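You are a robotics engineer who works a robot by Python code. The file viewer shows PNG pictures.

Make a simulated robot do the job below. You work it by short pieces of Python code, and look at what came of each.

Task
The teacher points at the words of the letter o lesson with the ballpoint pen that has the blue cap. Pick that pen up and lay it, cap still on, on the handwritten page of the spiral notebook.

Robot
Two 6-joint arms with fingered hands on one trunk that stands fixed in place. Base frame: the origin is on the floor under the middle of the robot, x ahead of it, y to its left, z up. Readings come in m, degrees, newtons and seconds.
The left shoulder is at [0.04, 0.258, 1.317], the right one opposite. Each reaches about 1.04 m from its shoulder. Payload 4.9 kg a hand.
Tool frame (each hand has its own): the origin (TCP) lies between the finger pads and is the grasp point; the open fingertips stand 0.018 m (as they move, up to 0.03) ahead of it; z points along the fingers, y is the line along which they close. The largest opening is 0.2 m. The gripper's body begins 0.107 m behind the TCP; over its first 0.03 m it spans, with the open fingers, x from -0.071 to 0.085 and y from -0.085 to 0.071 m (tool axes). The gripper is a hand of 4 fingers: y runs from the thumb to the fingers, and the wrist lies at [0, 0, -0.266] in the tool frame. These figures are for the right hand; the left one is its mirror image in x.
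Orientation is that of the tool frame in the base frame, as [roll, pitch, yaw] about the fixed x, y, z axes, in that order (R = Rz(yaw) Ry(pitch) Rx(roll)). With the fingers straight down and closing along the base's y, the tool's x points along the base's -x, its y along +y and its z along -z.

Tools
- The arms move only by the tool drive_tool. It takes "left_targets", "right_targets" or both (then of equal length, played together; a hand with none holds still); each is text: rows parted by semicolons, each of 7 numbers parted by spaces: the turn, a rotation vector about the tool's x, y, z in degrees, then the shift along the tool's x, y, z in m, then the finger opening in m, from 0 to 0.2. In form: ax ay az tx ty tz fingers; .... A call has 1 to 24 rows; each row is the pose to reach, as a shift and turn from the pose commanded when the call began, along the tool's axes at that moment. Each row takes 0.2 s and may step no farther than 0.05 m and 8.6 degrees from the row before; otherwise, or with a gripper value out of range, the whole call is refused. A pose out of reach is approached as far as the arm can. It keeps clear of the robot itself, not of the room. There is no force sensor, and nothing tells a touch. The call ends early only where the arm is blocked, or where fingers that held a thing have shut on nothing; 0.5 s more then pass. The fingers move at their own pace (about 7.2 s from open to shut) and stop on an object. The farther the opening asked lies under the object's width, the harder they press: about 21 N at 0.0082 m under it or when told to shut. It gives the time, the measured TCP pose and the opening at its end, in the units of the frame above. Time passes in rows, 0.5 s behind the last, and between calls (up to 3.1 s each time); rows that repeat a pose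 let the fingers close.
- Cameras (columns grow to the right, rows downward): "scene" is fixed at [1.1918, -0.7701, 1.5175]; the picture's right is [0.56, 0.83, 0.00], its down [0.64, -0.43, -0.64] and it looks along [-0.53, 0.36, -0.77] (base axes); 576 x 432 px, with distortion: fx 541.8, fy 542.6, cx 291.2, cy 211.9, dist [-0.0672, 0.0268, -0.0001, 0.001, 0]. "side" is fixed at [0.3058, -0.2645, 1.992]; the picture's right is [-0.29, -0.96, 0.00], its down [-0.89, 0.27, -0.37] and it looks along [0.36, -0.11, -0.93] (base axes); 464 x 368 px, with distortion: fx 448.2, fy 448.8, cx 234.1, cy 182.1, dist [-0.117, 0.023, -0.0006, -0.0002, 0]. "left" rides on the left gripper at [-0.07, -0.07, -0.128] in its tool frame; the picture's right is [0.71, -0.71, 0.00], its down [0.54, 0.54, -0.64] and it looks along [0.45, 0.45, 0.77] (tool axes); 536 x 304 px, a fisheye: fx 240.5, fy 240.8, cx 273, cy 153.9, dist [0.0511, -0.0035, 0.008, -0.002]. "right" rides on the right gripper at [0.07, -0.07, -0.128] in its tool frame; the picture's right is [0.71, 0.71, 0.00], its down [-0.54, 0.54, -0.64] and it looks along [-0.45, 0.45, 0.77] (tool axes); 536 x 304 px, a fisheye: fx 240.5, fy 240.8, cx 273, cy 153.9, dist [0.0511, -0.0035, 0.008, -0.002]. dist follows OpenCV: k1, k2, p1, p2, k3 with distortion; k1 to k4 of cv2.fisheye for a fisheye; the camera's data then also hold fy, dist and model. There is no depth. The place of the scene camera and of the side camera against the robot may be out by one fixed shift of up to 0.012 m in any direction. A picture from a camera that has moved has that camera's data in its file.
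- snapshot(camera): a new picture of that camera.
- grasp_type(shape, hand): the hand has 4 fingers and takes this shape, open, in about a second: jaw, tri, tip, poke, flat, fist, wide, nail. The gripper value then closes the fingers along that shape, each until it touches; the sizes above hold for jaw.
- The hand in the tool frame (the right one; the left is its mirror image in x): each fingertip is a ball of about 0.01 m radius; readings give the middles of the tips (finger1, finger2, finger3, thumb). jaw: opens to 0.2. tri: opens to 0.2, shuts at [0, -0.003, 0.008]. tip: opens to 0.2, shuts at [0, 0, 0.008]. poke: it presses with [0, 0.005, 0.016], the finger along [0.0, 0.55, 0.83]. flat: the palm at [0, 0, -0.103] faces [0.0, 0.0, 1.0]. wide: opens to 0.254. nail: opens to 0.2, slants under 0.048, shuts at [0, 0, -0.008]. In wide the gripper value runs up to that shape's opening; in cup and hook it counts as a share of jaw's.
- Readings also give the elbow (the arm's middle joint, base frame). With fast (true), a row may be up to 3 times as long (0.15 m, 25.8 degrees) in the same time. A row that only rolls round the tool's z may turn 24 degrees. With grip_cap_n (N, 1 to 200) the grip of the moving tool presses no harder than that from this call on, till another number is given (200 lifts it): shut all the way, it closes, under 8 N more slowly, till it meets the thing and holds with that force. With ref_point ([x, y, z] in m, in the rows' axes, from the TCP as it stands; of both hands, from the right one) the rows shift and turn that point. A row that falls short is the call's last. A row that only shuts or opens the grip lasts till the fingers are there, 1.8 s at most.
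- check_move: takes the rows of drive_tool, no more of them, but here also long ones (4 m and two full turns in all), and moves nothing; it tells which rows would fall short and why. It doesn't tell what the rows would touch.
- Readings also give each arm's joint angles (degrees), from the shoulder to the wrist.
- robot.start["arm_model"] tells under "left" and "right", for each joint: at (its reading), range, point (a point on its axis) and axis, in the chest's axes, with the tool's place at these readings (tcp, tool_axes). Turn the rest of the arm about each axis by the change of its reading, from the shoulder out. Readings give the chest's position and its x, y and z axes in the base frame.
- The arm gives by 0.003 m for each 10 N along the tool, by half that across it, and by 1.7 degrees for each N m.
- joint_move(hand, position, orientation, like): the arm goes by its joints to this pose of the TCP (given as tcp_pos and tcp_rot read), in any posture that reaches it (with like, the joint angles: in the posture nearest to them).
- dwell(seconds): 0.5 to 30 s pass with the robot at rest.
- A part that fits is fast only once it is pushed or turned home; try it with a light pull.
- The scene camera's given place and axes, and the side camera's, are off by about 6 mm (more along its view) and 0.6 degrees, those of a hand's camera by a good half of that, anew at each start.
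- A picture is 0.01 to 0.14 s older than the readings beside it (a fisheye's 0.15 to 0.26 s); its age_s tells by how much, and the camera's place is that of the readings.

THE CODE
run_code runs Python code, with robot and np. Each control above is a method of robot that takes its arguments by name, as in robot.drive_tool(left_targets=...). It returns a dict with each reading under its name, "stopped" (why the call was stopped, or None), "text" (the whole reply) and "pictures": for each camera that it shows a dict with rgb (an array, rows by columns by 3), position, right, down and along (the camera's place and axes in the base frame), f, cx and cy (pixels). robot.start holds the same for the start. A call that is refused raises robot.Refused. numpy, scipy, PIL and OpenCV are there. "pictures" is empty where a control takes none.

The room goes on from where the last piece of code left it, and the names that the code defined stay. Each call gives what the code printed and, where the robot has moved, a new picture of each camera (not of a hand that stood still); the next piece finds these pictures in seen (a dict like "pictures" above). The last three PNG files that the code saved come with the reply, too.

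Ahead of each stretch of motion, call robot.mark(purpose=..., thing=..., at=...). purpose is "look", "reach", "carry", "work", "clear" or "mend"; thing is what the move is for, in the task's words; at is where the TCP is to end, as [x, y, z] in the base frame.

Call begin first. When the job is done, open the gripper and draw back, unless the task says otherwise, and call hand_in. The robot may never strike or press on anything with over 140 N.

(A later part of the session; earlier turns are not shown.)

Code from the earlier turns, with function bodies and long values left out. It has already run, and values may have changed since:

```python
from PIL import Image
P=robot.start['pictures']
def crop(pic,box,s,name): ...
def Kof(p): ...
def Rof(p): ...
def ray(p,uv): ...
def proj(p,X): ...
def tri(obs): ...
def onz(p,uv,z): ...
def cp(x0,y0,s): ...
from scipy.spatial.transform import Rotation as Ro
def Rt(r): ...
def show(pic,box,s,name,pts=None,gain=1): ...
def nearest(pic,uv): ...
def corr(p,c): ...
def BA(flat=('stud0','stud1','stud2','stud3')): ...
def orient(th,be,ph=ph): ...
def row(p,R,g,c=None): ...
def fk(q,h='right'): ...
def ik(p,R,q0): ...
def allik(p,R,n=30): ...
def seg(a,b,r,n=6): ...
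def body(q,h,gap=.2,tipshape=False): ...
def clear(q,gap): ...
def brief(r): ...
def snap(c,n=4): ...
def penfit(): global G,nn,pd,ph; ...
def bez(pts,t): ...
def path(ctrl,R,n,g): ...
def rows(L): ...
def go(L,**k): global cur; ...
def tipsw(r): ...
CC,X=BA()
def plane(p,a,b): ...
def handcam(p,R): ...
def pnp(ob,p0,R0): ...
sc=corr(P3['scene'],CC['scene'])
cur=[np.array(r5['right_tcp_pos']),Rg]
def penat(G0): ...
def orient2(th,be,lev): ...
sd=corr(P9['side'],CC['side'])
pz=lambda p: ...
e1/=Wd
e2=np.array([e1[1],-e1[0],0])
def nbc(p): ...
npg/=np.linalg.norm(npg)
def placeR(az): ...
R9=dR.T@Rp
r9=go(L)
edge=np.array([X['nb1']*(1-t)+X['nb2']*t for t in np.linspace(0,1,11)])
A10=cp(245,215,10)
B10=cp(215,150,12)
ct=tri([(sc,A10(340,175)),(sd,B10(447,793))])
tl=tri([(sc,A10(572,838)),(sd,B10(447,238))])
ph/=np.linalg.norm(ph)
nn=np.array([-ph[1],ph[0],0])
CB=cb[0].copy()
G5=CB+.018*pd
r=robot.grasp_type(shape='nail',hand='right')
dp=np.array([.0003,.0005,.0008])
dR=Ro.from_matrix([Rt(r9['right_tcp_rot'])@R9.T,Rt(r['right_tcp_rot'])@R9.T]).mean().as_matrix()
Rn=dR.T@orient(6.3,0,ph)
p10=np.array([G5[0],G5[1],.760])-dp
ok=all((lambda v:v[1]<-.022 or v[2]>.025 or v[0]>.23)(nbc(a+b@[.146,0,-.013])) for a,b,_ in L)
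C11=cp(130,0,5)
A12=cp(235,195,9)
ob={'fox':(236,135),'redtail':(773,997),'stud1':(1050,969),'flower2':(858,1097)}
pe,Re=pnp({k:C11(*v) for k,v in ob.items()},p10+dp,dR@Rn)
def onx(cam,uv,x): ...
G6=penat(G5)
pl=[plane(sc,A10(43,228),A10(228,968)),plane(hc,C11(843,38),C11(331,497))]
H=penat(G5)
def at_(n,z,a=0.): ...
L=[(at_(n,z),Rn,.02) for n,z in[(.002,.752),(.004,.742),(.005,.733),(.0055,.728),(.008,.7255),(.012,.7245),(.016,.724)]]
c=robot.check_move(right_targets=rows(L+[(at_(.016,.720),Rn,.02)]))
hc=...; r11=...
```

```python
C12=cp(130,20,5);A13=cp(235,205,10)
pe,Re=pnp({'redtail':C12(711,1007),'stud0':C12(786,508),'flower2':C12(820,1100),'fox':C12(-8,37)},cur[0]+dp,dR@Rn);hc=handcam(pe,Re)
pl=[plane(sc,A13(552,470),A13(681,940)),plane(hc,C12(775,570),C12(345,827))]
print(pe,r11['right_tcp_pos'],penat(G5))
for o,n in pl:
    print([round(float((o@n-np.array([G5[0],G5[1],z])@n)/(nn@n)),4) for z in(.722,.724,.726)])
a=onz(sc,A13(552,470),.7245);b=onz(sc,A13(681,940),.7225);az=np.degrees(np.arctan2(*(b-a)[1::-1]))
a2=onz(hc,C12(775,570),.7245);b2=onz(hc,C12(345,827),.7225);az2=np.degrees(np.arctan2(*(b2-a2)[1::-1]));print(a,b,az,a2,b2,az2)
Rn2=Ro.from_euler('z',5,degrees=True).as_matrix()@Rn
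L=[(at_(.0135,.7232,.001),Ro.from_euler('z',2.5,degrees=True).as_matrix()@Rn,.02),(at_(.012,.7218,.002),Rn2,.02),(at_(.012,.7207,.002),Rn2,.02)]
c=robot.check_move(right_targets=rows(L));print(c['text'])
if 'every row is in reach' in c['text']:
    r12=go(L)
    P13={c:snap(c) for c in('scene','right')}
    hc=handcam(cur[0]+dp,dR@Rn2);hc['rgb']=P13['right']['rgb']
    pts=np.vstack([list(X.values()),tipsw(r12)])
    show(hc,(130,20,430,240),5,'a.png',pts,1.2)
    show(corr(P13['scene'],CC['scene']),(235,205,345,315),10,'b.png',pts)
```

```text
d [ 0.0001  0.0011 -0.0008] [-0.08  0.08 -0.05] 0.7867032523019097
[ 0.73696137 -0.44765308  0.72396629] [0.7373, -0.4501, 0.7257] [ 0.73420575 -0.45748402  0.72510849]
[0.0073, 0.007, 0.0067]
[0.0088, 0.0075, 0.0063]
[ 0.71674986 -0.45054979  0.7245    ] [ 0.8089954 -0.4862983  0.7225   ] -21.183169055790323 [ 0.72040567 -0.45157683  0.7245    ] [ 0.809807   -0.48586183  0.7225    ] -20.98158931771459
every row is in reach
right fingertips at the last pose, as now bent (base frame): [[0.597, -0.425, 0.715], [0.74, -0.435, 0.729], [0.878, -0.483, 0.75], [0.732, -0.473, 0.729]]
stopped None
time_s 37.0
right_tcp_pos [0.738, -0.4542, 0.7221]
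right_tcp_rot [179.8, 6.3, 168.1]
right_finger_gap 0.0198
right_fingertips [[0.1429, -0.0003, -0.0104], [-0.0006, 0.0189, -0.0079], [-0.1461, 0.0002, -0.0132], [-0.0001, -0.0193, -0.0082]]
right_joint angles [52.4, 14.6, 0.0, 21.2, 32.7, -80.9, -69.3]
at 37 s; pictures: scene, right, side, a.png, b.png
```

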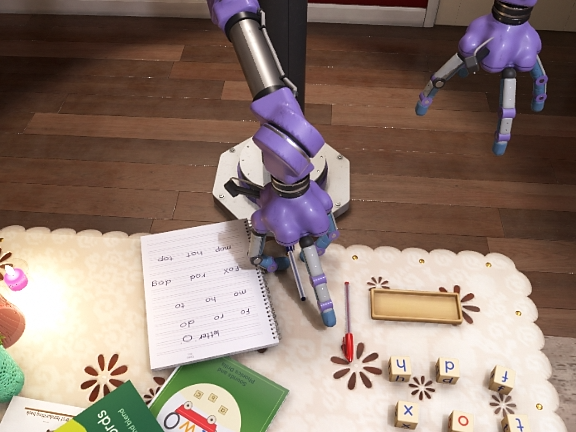

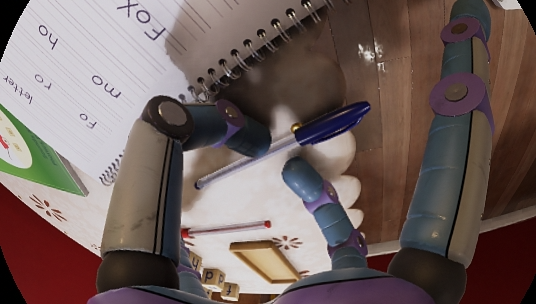

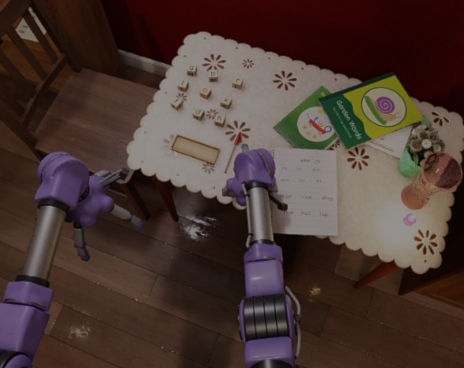

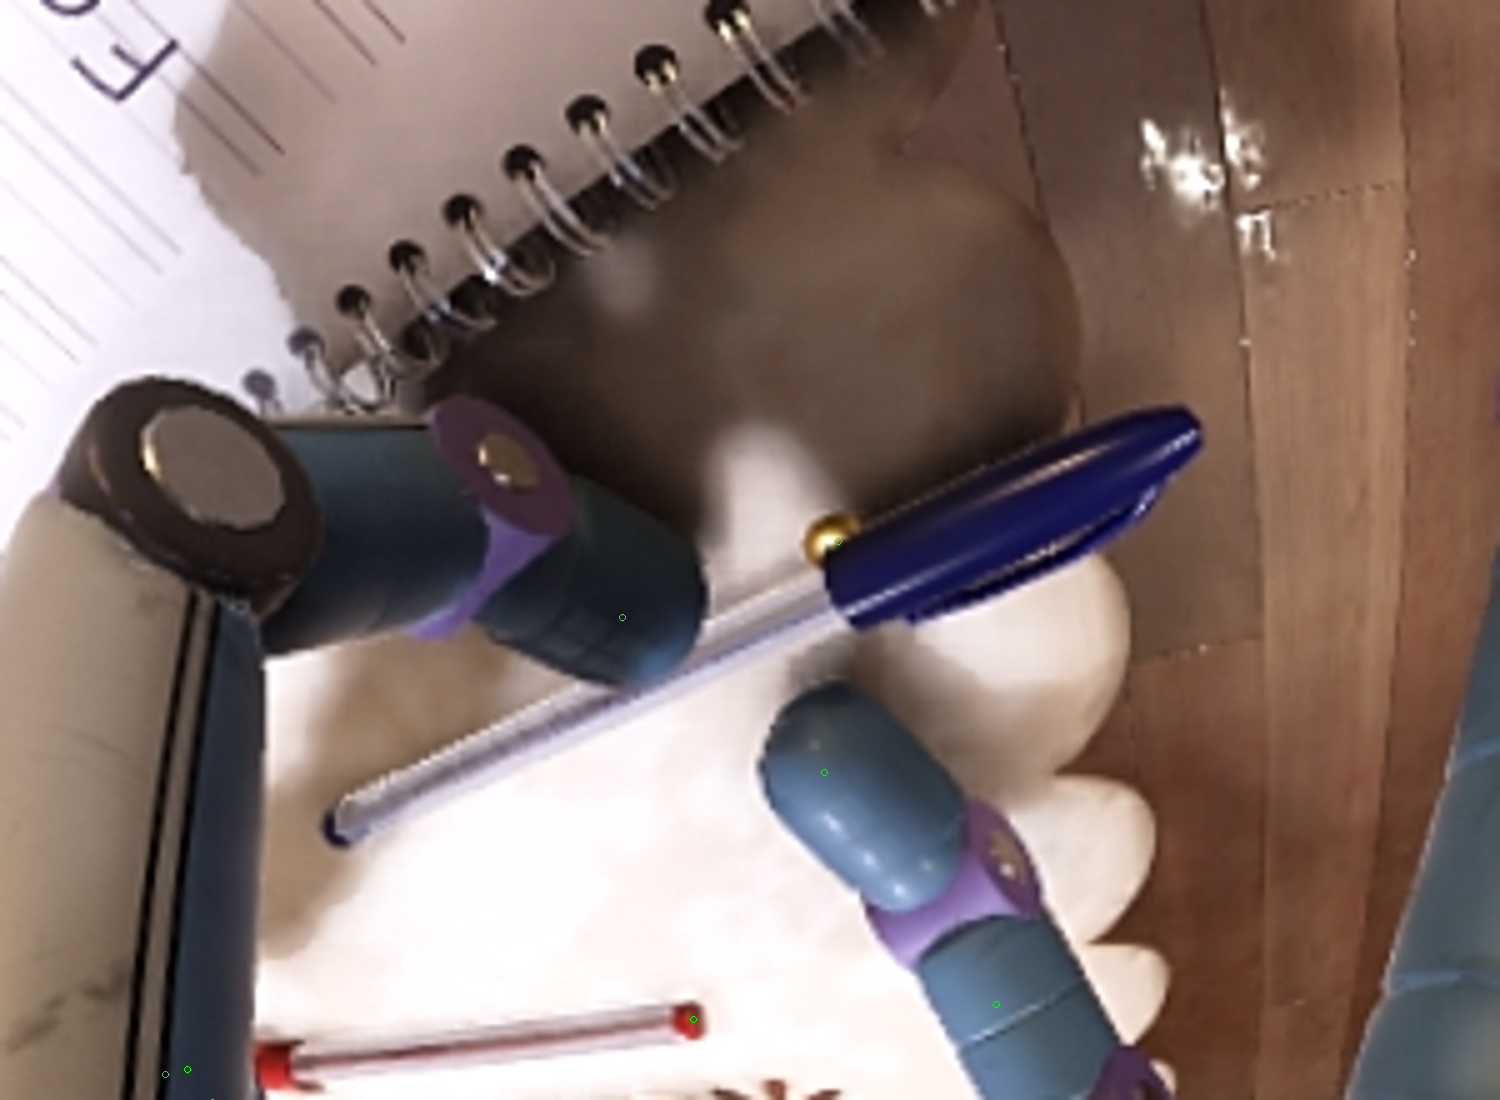

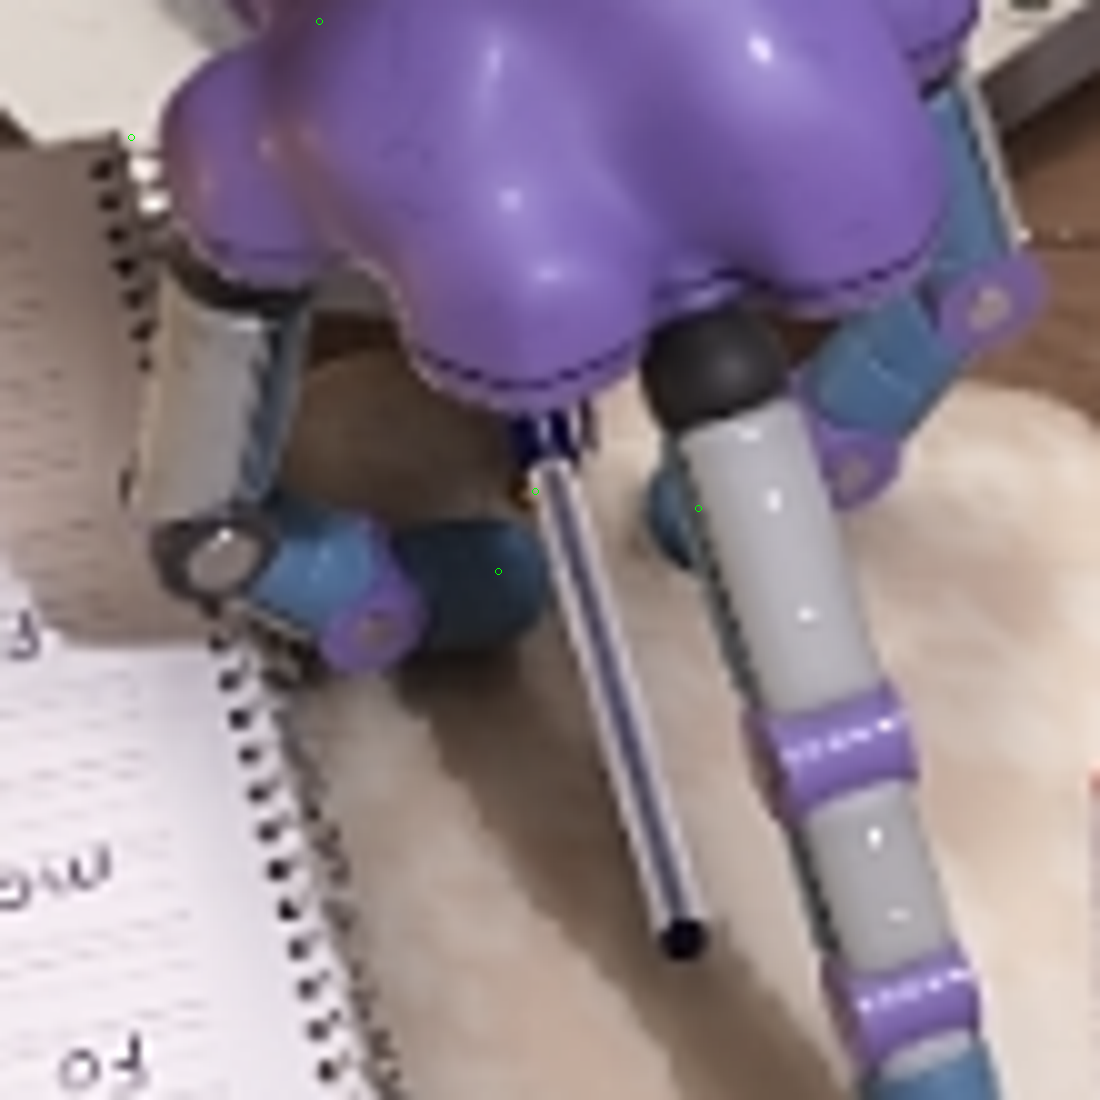

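```python
Rz=lambda a:Ro.from_euler('z',a,degrees=True).as_matrix()
Rn3=Rz(-5.)@Rn
p13=at_(.0105,.7202,.002)
L=[(at_(.0115,.7218,.002),Rz(1)@Rn,.02),(at_(.011,.7216,.002),Rz(-4.5)@Rn,.02),(p13,Rn3,.02),(p13,Rn3,0.)]
c=robot.check_move(right_targets=rows(L));print(c['text'])
if 'every row is in reach' in c['text']:
    robot.mark(purpose='mend',thing='ballpoint pen with the blue cap',at=[round(float(v),3) for v in p13])
    r13=go(L,grip_cap_n=5)
    P14={c:snap(c) for c in('scene','right')}
    show(P14['right'],(170,70,400,220),6,'a.png',None,1.3)
    show(P14['scene'],(235,205,345,315),10,'b.png',None,1.2)
```

```text
every row is in reach
right fingertips at the last pose, as now bent (base frame): [[0.604, -0.402, 0.715], [0.743, -0.437, 0.729], [0.87, -0.509, 0.75], [0.729, -0.473, 0.729]]
stopped None
time_s 39.2
right_tcp_pos [0.7373, -0.4563, 0.7213]
right_tcp_rot [-179.8, 6.3, 158.1]
right_finger_gap 0.0049
right_fingertips [[0.1331, 0.0003, -0.0028], [0.0003, 0.0106, -0.0091], [-0.1329, 0.0003, -0.003], [-0.0001, -0.0107, -0.0092]]
right_joint angles [52.8, 14.2, 0.0, 20.4, 30.8, -80.5, -58.8]
at 39 s; pictures: scene, right, side, a.png, b.png
```

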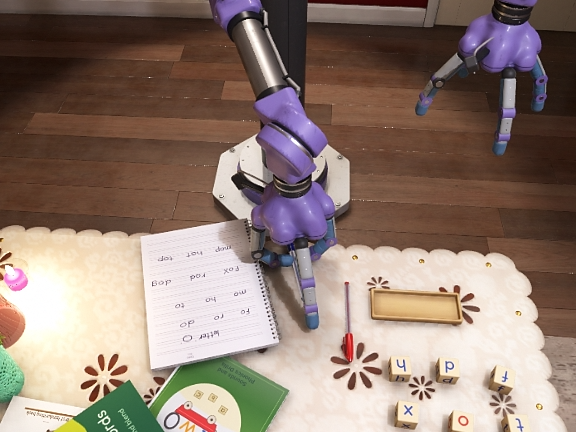

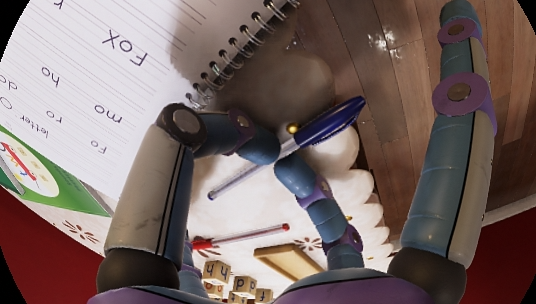

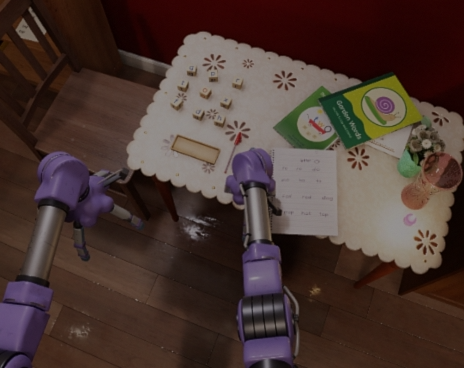

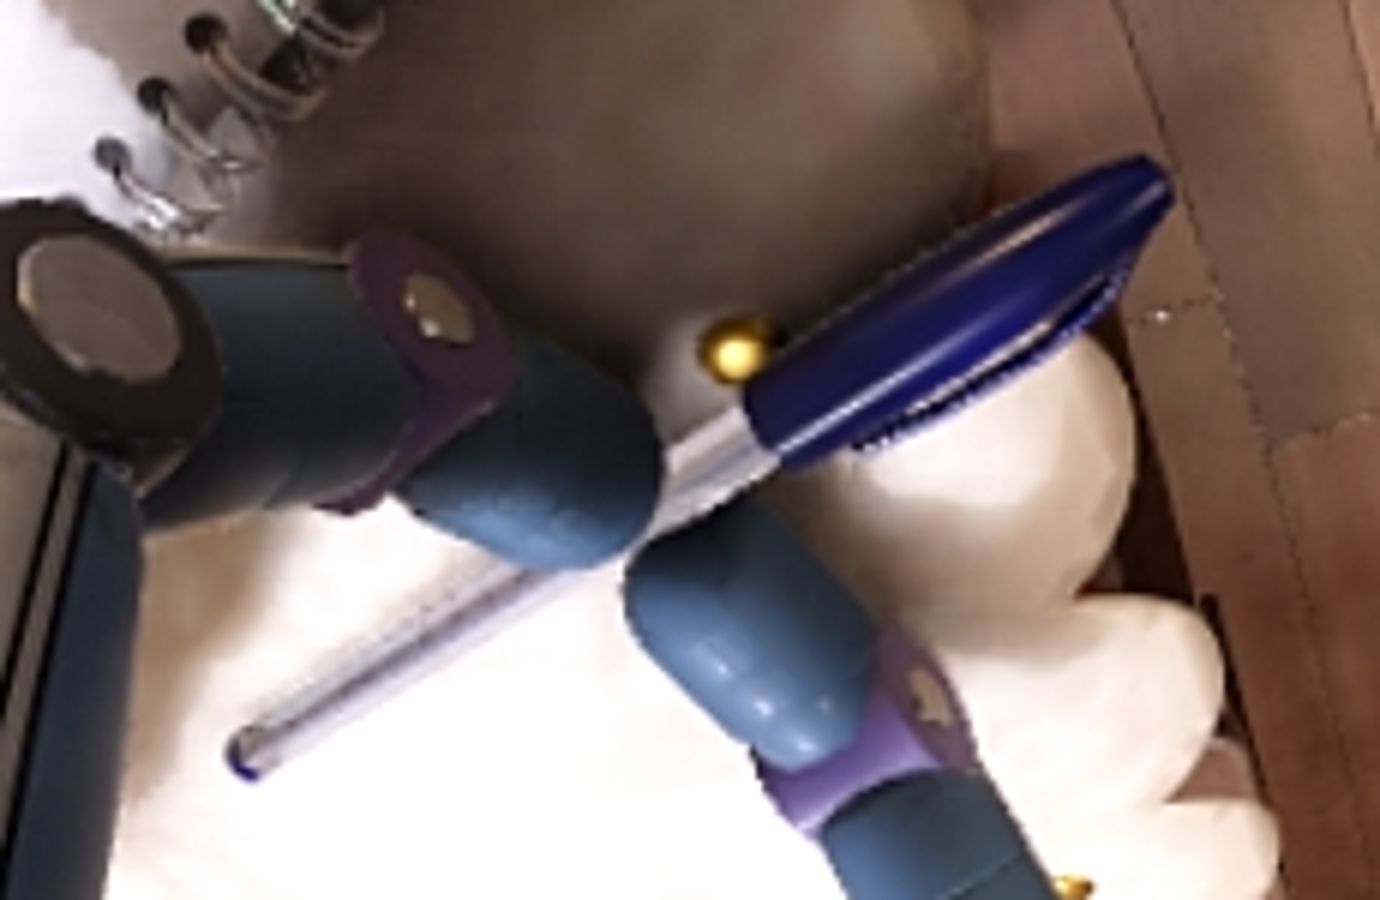

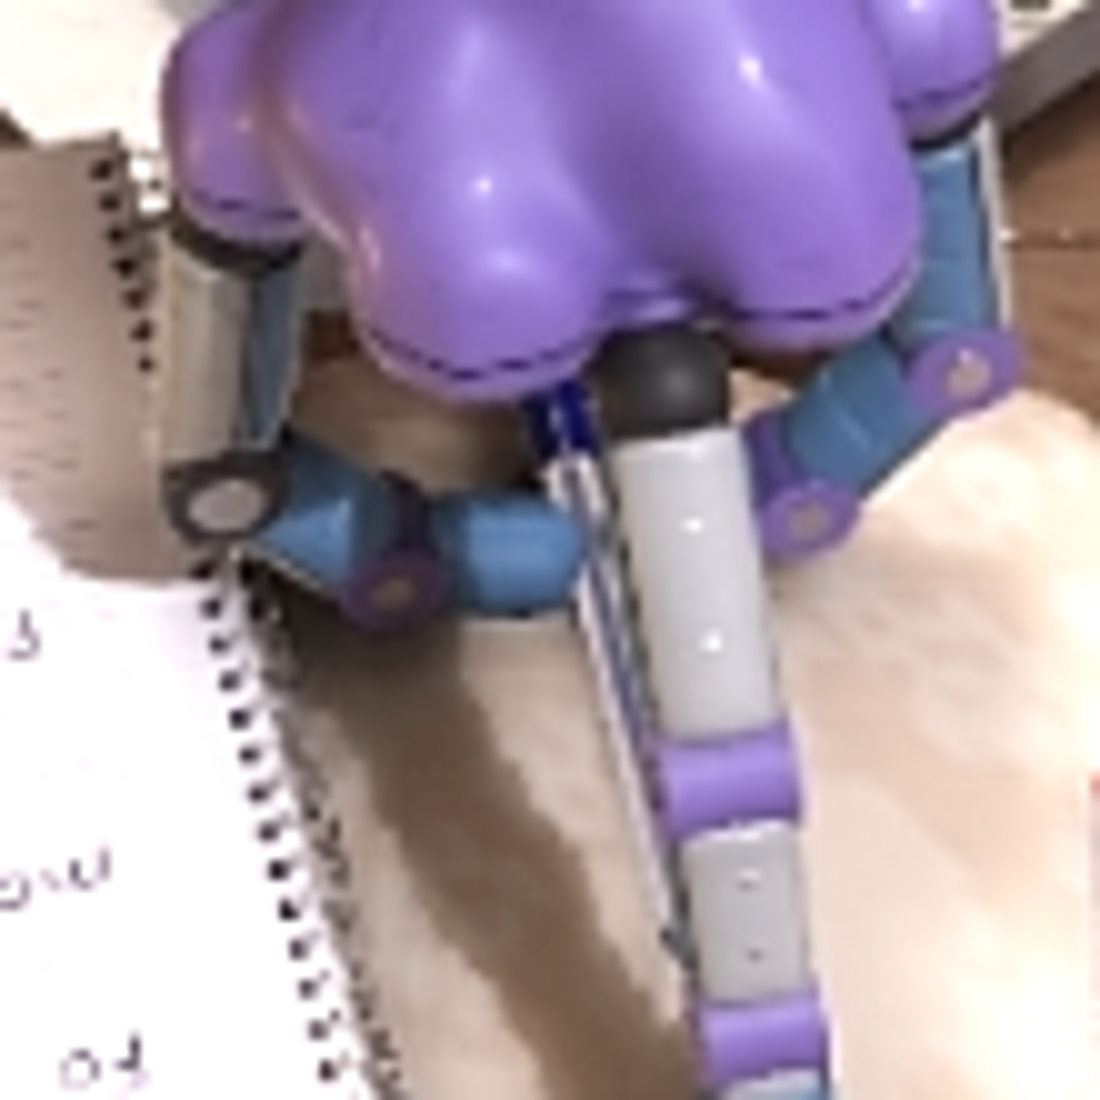

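```python
Rq=Ro.from_rotvec(np.array([np.cos(np.radians(-22)),np.sin(np.radians(-22)),0])*np.radians(-1.5)).as_matrix()@Rn3
Tp=X['nb1']+e1*.106+e2*.112;Tp[2]=pz(Tp)+.004
print(Tp,(dR@Rq)[:,1]@npg,np.degrees((dR@Rq)[:,0]@npg),nbc(Tp+dR@Rq@[.133,0,-.003]),nbc(Tp+dR@Rq@[-.133,0,-.003]),nbc(p13+dp))
print(robot.check_move(right_targets=rows([(p13+(0,0,.04),Rn3,0),(Tp+(0,0,.03),Rq,0),(Tp-dp-(0,0,.003),Rq,0)]))['text'])
p14=p13+np.array([0,0,.024])
robot.mark(purpose='carry',thing='ballpoint pen with the blue cap',at=[round(float(v),3) for v in p14])
r14=go([(p13+np.array([0,0,z]),Rn3,0.) for z in(.008,.016,.024)])
P15={c:snap(c) for c in('scene','right')}
show(P15['right'],(170,70,400,220),6,'a.png',None,1.3)
show(P15['scene'],(235,205,345,315),10,'b.png',None,1.2)
```

```text
[ 0.67938422 -0.60062642  0.73456745] -0.003032399407051732 -3.892441297031982 [ 0.1100572  -0.02046479 -0.00204941] [0.1021227  0.24381223 0.01604244] [ 0.26302068  0.1163384  -0.0058384 ]
every row is in reach
right fingertips at the last pose, as now bent (base frame): [[0.557, -0.553, 0.72], [0.683, -0.591, 0.74], [0.801, -0.65, 0.749], [0.675, -0.611, 0.74]]
stopped None
time_s 40.3
right_tcp_pos [0.7376, -0.4541, 0.7441]
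right_tcp_rot [-179.9, 6.3, 158.1]
right_finger_gap 0.0036
right_fingertips [[0.1205, -0.0009, 0.0038], [0.0002, 0.0104, -0.0089], [-0.1217, -0.0001, 0.0041], [0.0005, -0.0104, -0.0091]]
right_joint angles [48.5, 14.7, 0.0, 31.6, 35.0, -89.2, -54.4]
at 40 s; pictures: scene, right, side, a.png, b.png
```

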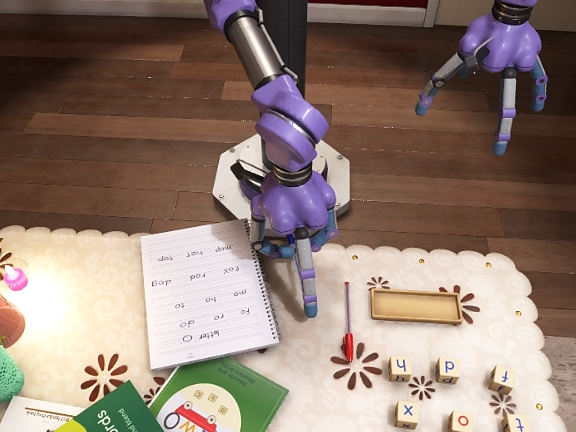

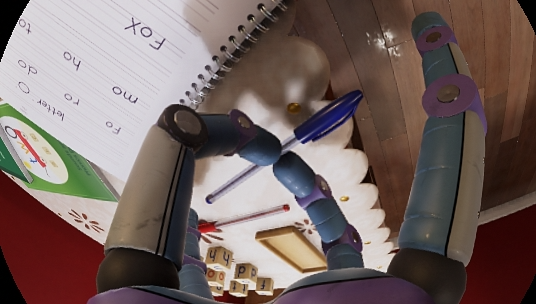

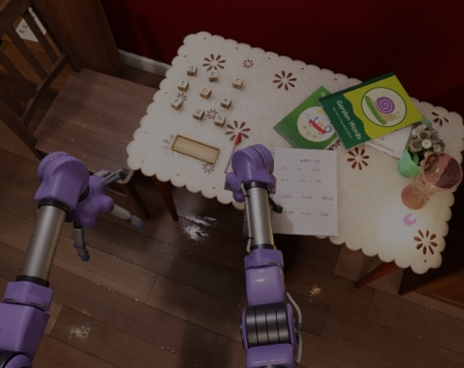

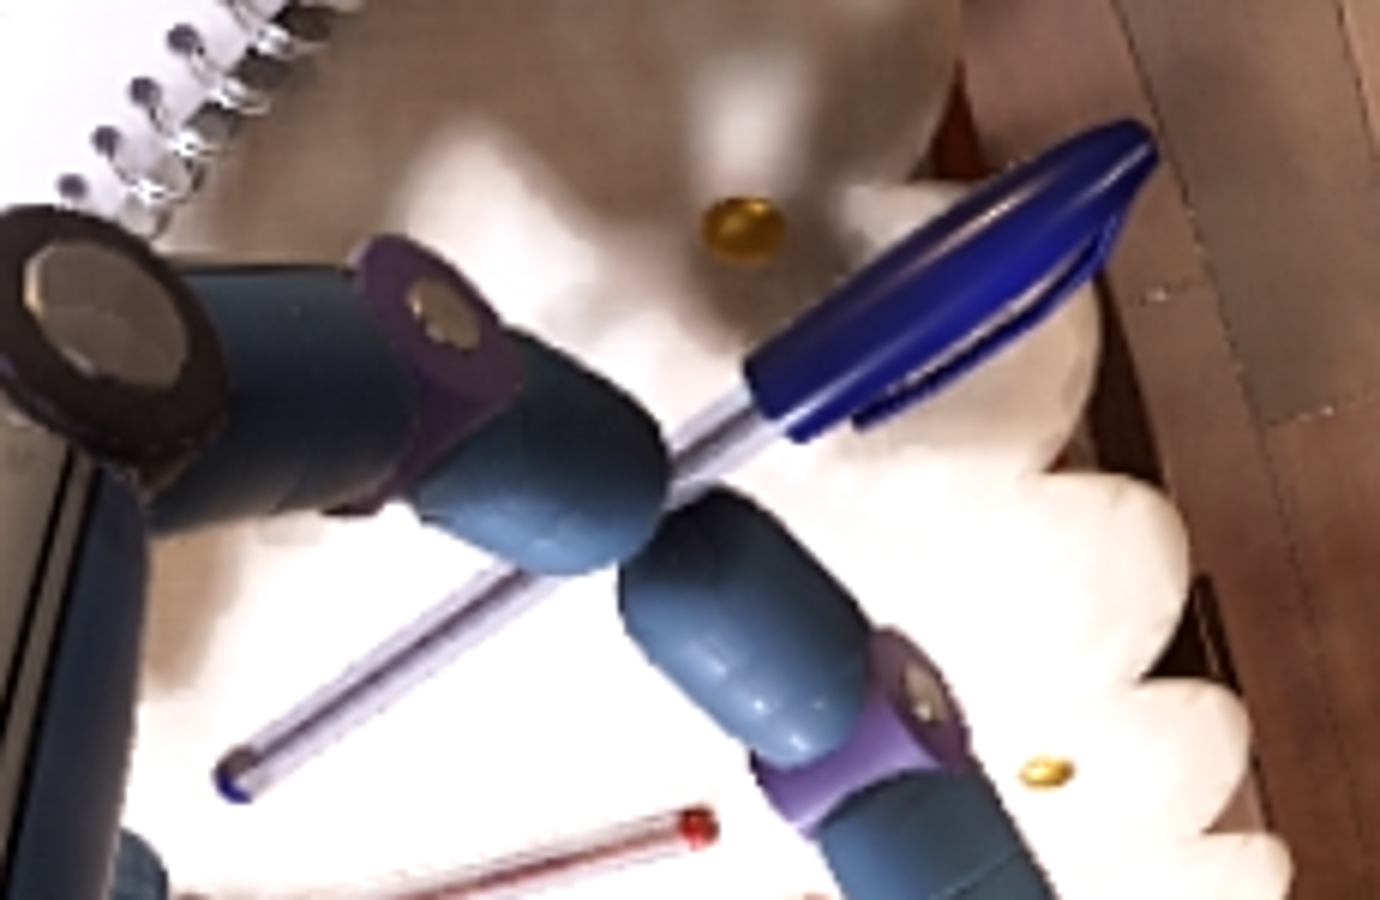

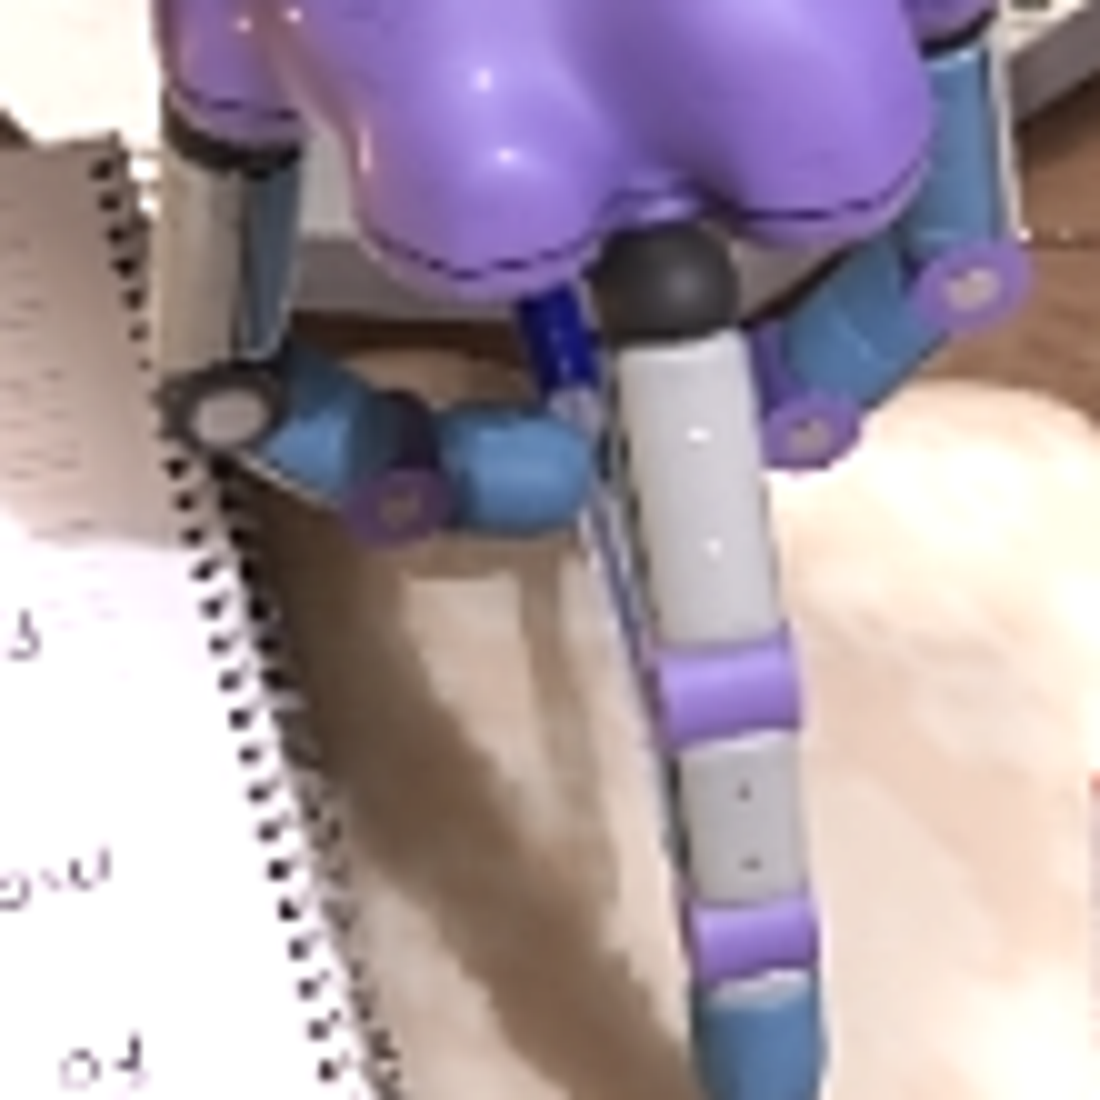

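```python
Tp=X['nb1']+e1*.103+e2*.098;Tp[2]=pz(Tp)+.02
p15=Tp-dp
L=path([cur[0]+(-.002,-.003,.035),p15+(.005,.025,.03),p15],Rq,10,0.)
for a,b,_ in L: print(a.round(3),nbc(a+dp+dR@b@[.118,0,.005]).round(3))
robot.mark(purpose='carry',thing='ballpoint pen with the blue cap',at=[round(float(v),3) for v in p15])
r15=go(L)
P16={c:snap(c) for c in('scene','right')}
hc=handcam(p15+dp,dR@Rq);hc['rgb']=P16['right']['rgb']
pts=np.vstack([list(X.values()),edge,tipsw(r15)])
show(hc,(0,0,536,304),3,'a.png',pts,1.1)
show(corr(P16['scene'],CC['scene']),(130,190,300,380),6,'b.png',pts)
print([nbc(t).round(4) for t in tipsw(r15)])
```

```text
[ 0.736 -0.457  0.75 ] [ 0.265 -0.001  0.011]
[ 0.732 -0.464  0.758] [ 0.257 -0.002  0.019]
[ 0.725 -0.476  0.764] [ 0.243 -0.004  0.025]
[ 0.714 -0.496  0.769] [ 0.221 -0.008  0.029]
[ 0.702 -0.519  0.771] [ 0.195 -0.011  0.031]
[ 0.689 -0.543  0.77 ] [ 0.168 -0.015  0.029]
[ 0.679 -0.565  0.766] [ 0.143 -0.017  0.025]
[ 0.671 -0.582  0.761] [ 0.124 -0.019  0.019]
[ 0.667 -0.593  0.755] [ 0.112 -0.019  0.013]
[ 0.665 -0.599  0.749] [ 0.106 -0.019  0.007]
stopped None
time_s 42.7
right_tcp_pos [0.6635, -0.5992, 0.7488]
right_tcp_rot [-178.6, 6.1, 158.3]
right_finger_gap 0.0035
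right_fingertips [[0.1205, -0.0009, 0.0038], [0.0002, 0.0104, -0.0089], [-0.1217, -0.0001, 0.0041], [0.0005, -0.0104, -0.0091]]
right_joint angles [40.4, 27.7, 0.0, 39.6, 47.1, -93.0, -61.4]
[array([ 0.1044, -0.0228,  0.0072]), array([0.1125, 0.0958, 0.0276]), array([0.0981, 0.218 , 0.0225]), array([0.0918, 0.0948, 0.0278])]
at 43 s; pictures: scene, right, side, a.png, b.png
```

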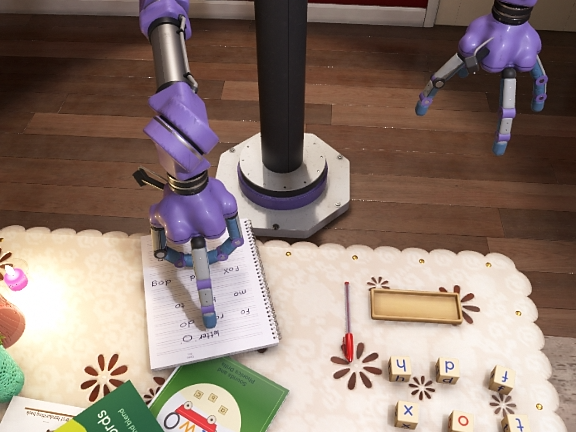

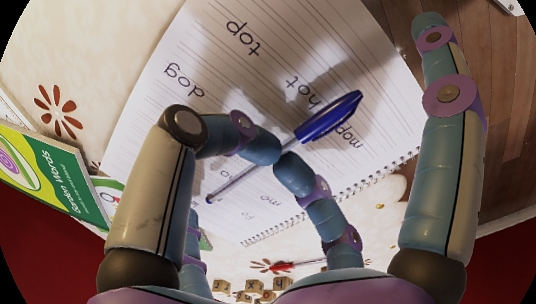

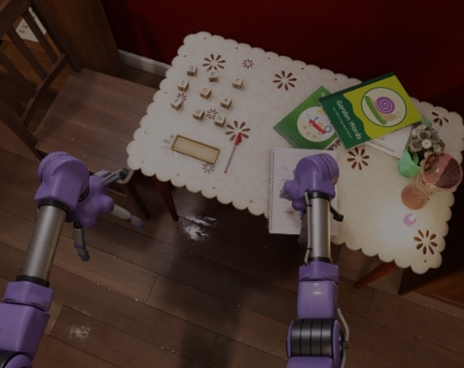

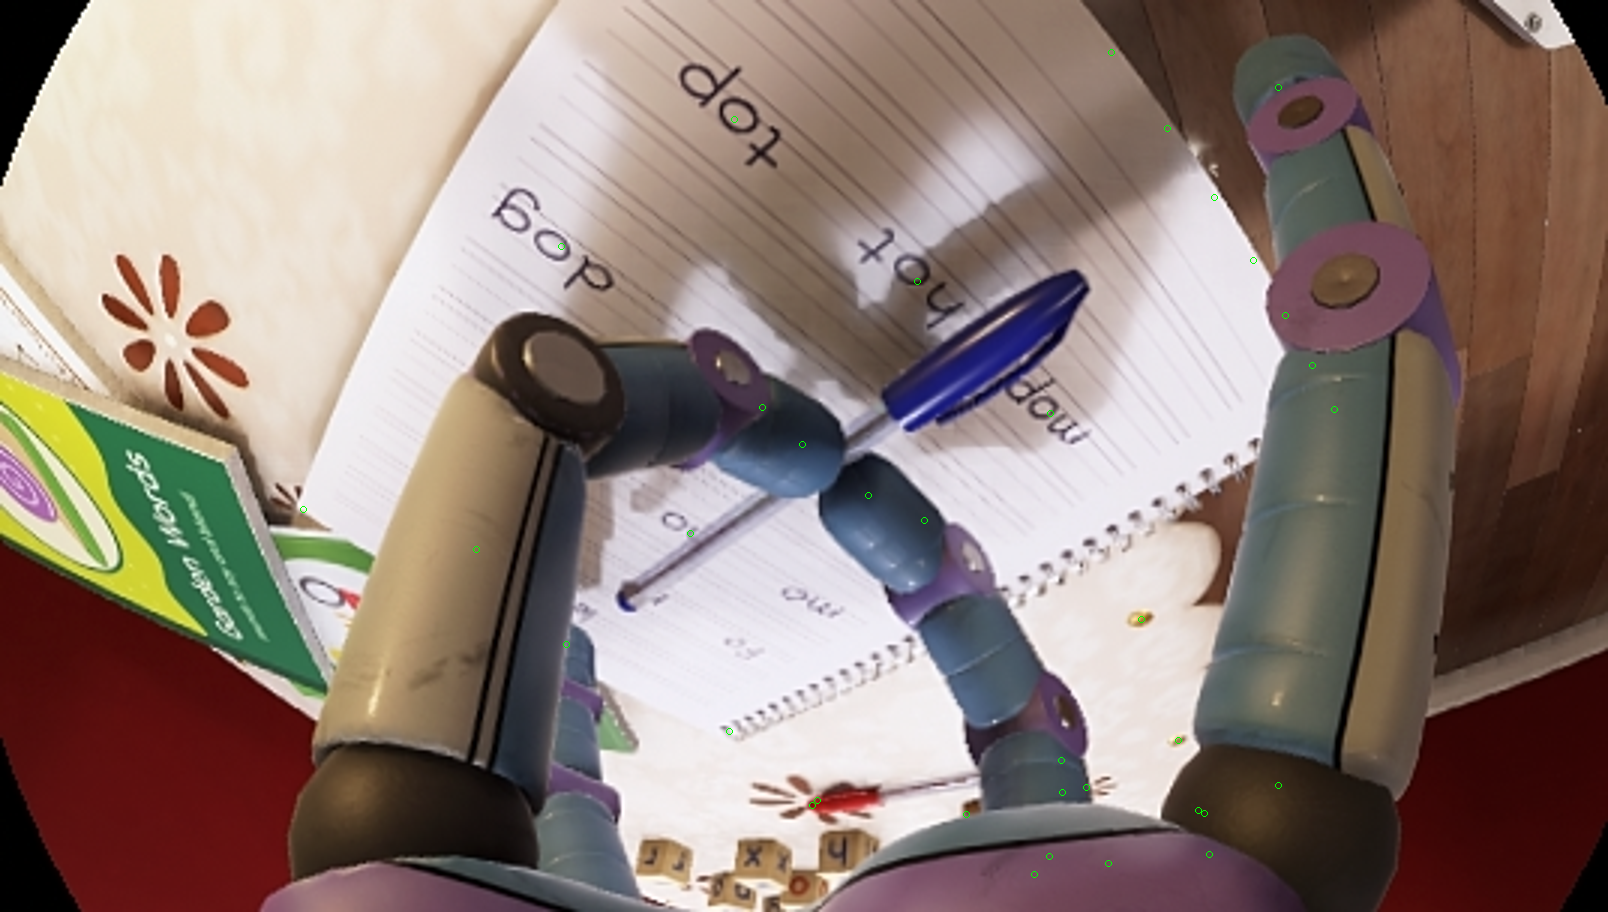

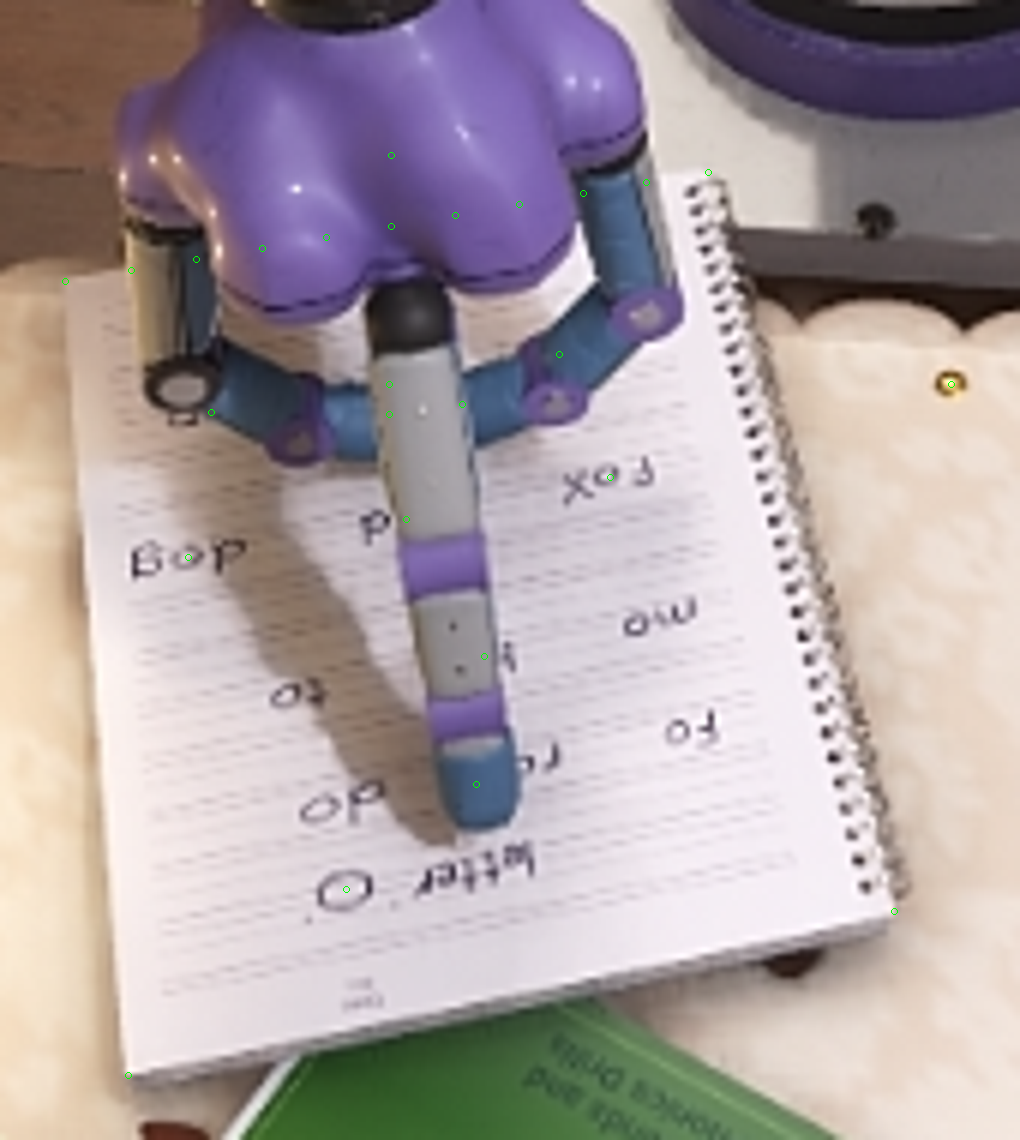

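```python
p16=p15+np.array([0,0,-.0118])+.003*e2
robot.mark(purpose='carry',thing='ballpoint pen with the blue cap',at=[round(float(v),3) for v in p16])
r16=go([(p15+(p16-p15)*t,Rq,0.) for t in(.45,.8,1.)])
robot.mark(purpose='clear',thing='ballpoint pen with the blue cap',at=[round(float(v),3) for v in p16])
r17=go([(p16,Rq,.03)])
P17={c:snap(c) for c in('scene','right')}
show(P17['right'],(110,30,430,250),4,'a.png',None,1.1)
```

```text
stopped None
time_s 43.7
right_tcp_pos [0.6685, -0.6022, 0.7368]
right_tcp_rot [-178.5, 6.1, 158.4]
right_finger_gap 0.0027
right_fingertips [[0.1205, -0.0009, 0.0038], [0.0002, 0.0104, -0.0089], [-0.1217, -0.0001, 0.0041], [0.0005, -0.0104, -0.0091]]
right_joint angles [42.3, 27.0, 0.0, 35.0, 44.7, -89.3, -63.8]
stopped None
time_s 45.2
right_tcp_pos [0.6686, -0.6021, 0.737]
right_tcp_rot [-178.5, 6.2, 158.4]
right_finger_gap 0.0293
right_fingertips [[0.1433, -0.0008, -0.0109], [-0.0005, 0.0252, -0.0076], [-0.1462, -0.0001, -0.0131], [0.0004, -0.025, -0.008]]
right_joint angles [42.3, 27.0, 0.0, 35.1, 44.7, -89.4, -63.8]
at 45 s; pictures: scene, right, side, a.png
```

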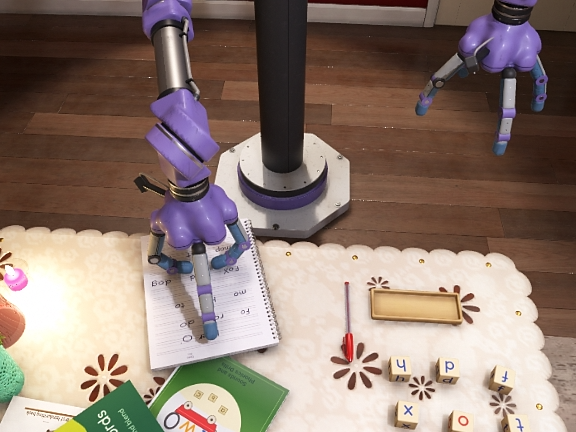

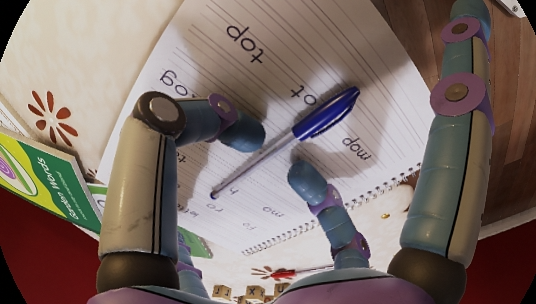

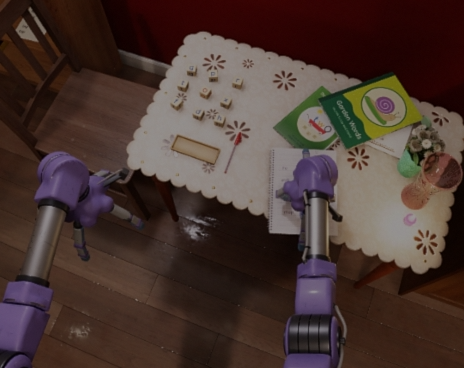

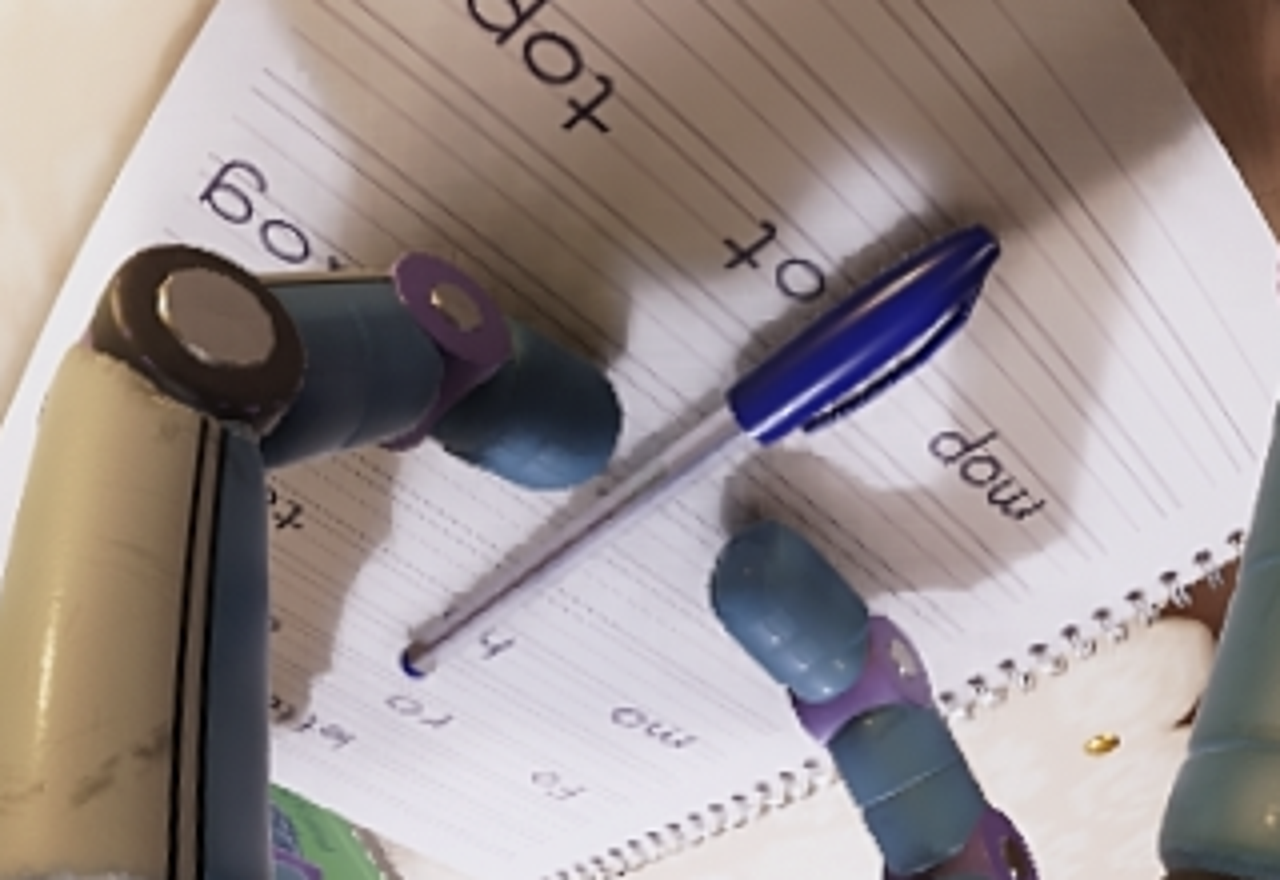

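```python
p18=p16+np.array([-.12,.06,.2])
L=path([p16+(0,0,.11),p18],Rq,14,.11)
L=[(a,b,.03 if i<2 else g) for i,(a,b,g) in enumerate(L)]
c=robot.check_move(right_targets=rows(L));print(c['text'])
if 'every row is in reach' in c['text']:
    robot.mark(purpose='clear',thing='ballpoint pen with the blue cap',at=[round(float(v),3) for v in p18])
    r18=go(L)
    P18={c:snap(c) for c in('scene','side')}
    show(P18['scene'],(130,200,300,380),6,'a.png')
    a=P18['scene']['rgb'].astype(float);b=P['scene']['rgb'].astype(float);a*=b[330:].mean()/a[330:].mean()
    Image.fromarray(np.clip(np.abs(a-b)*4,0,255).astype('uint8')).resize((1152,864)).save('c.png')
```

```text
every row is in reach
right fingertips at the last pose, as now bent (base frame): [[0.415, -0.488, 0.933], [0.557, -0.518, 0.946], [0.682, -0.594, 0.967], [0.539, -0.564, 0.947]]
stopped None
time_s 48.5
right_tcp_pos [0.5488, -0.5418, 0.9388]
right_tcp_rot [-178.4, 6.3, 158.4]
right_finger_gap 0.1098
right_fingertips [[0.1464, -0.0004, -0.0144], [-0.0004, 0.0646, 0.008], [-0.144, 0.0007, -0.0111], [0.0002, -0.0648, 0.0077]]
right_joint angles [16.4, 47.2, 0.0, 96.2, 93.8, -133.7, -15.4]
at 49 s; pictures: scene, right, side, a.png, c.png
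```

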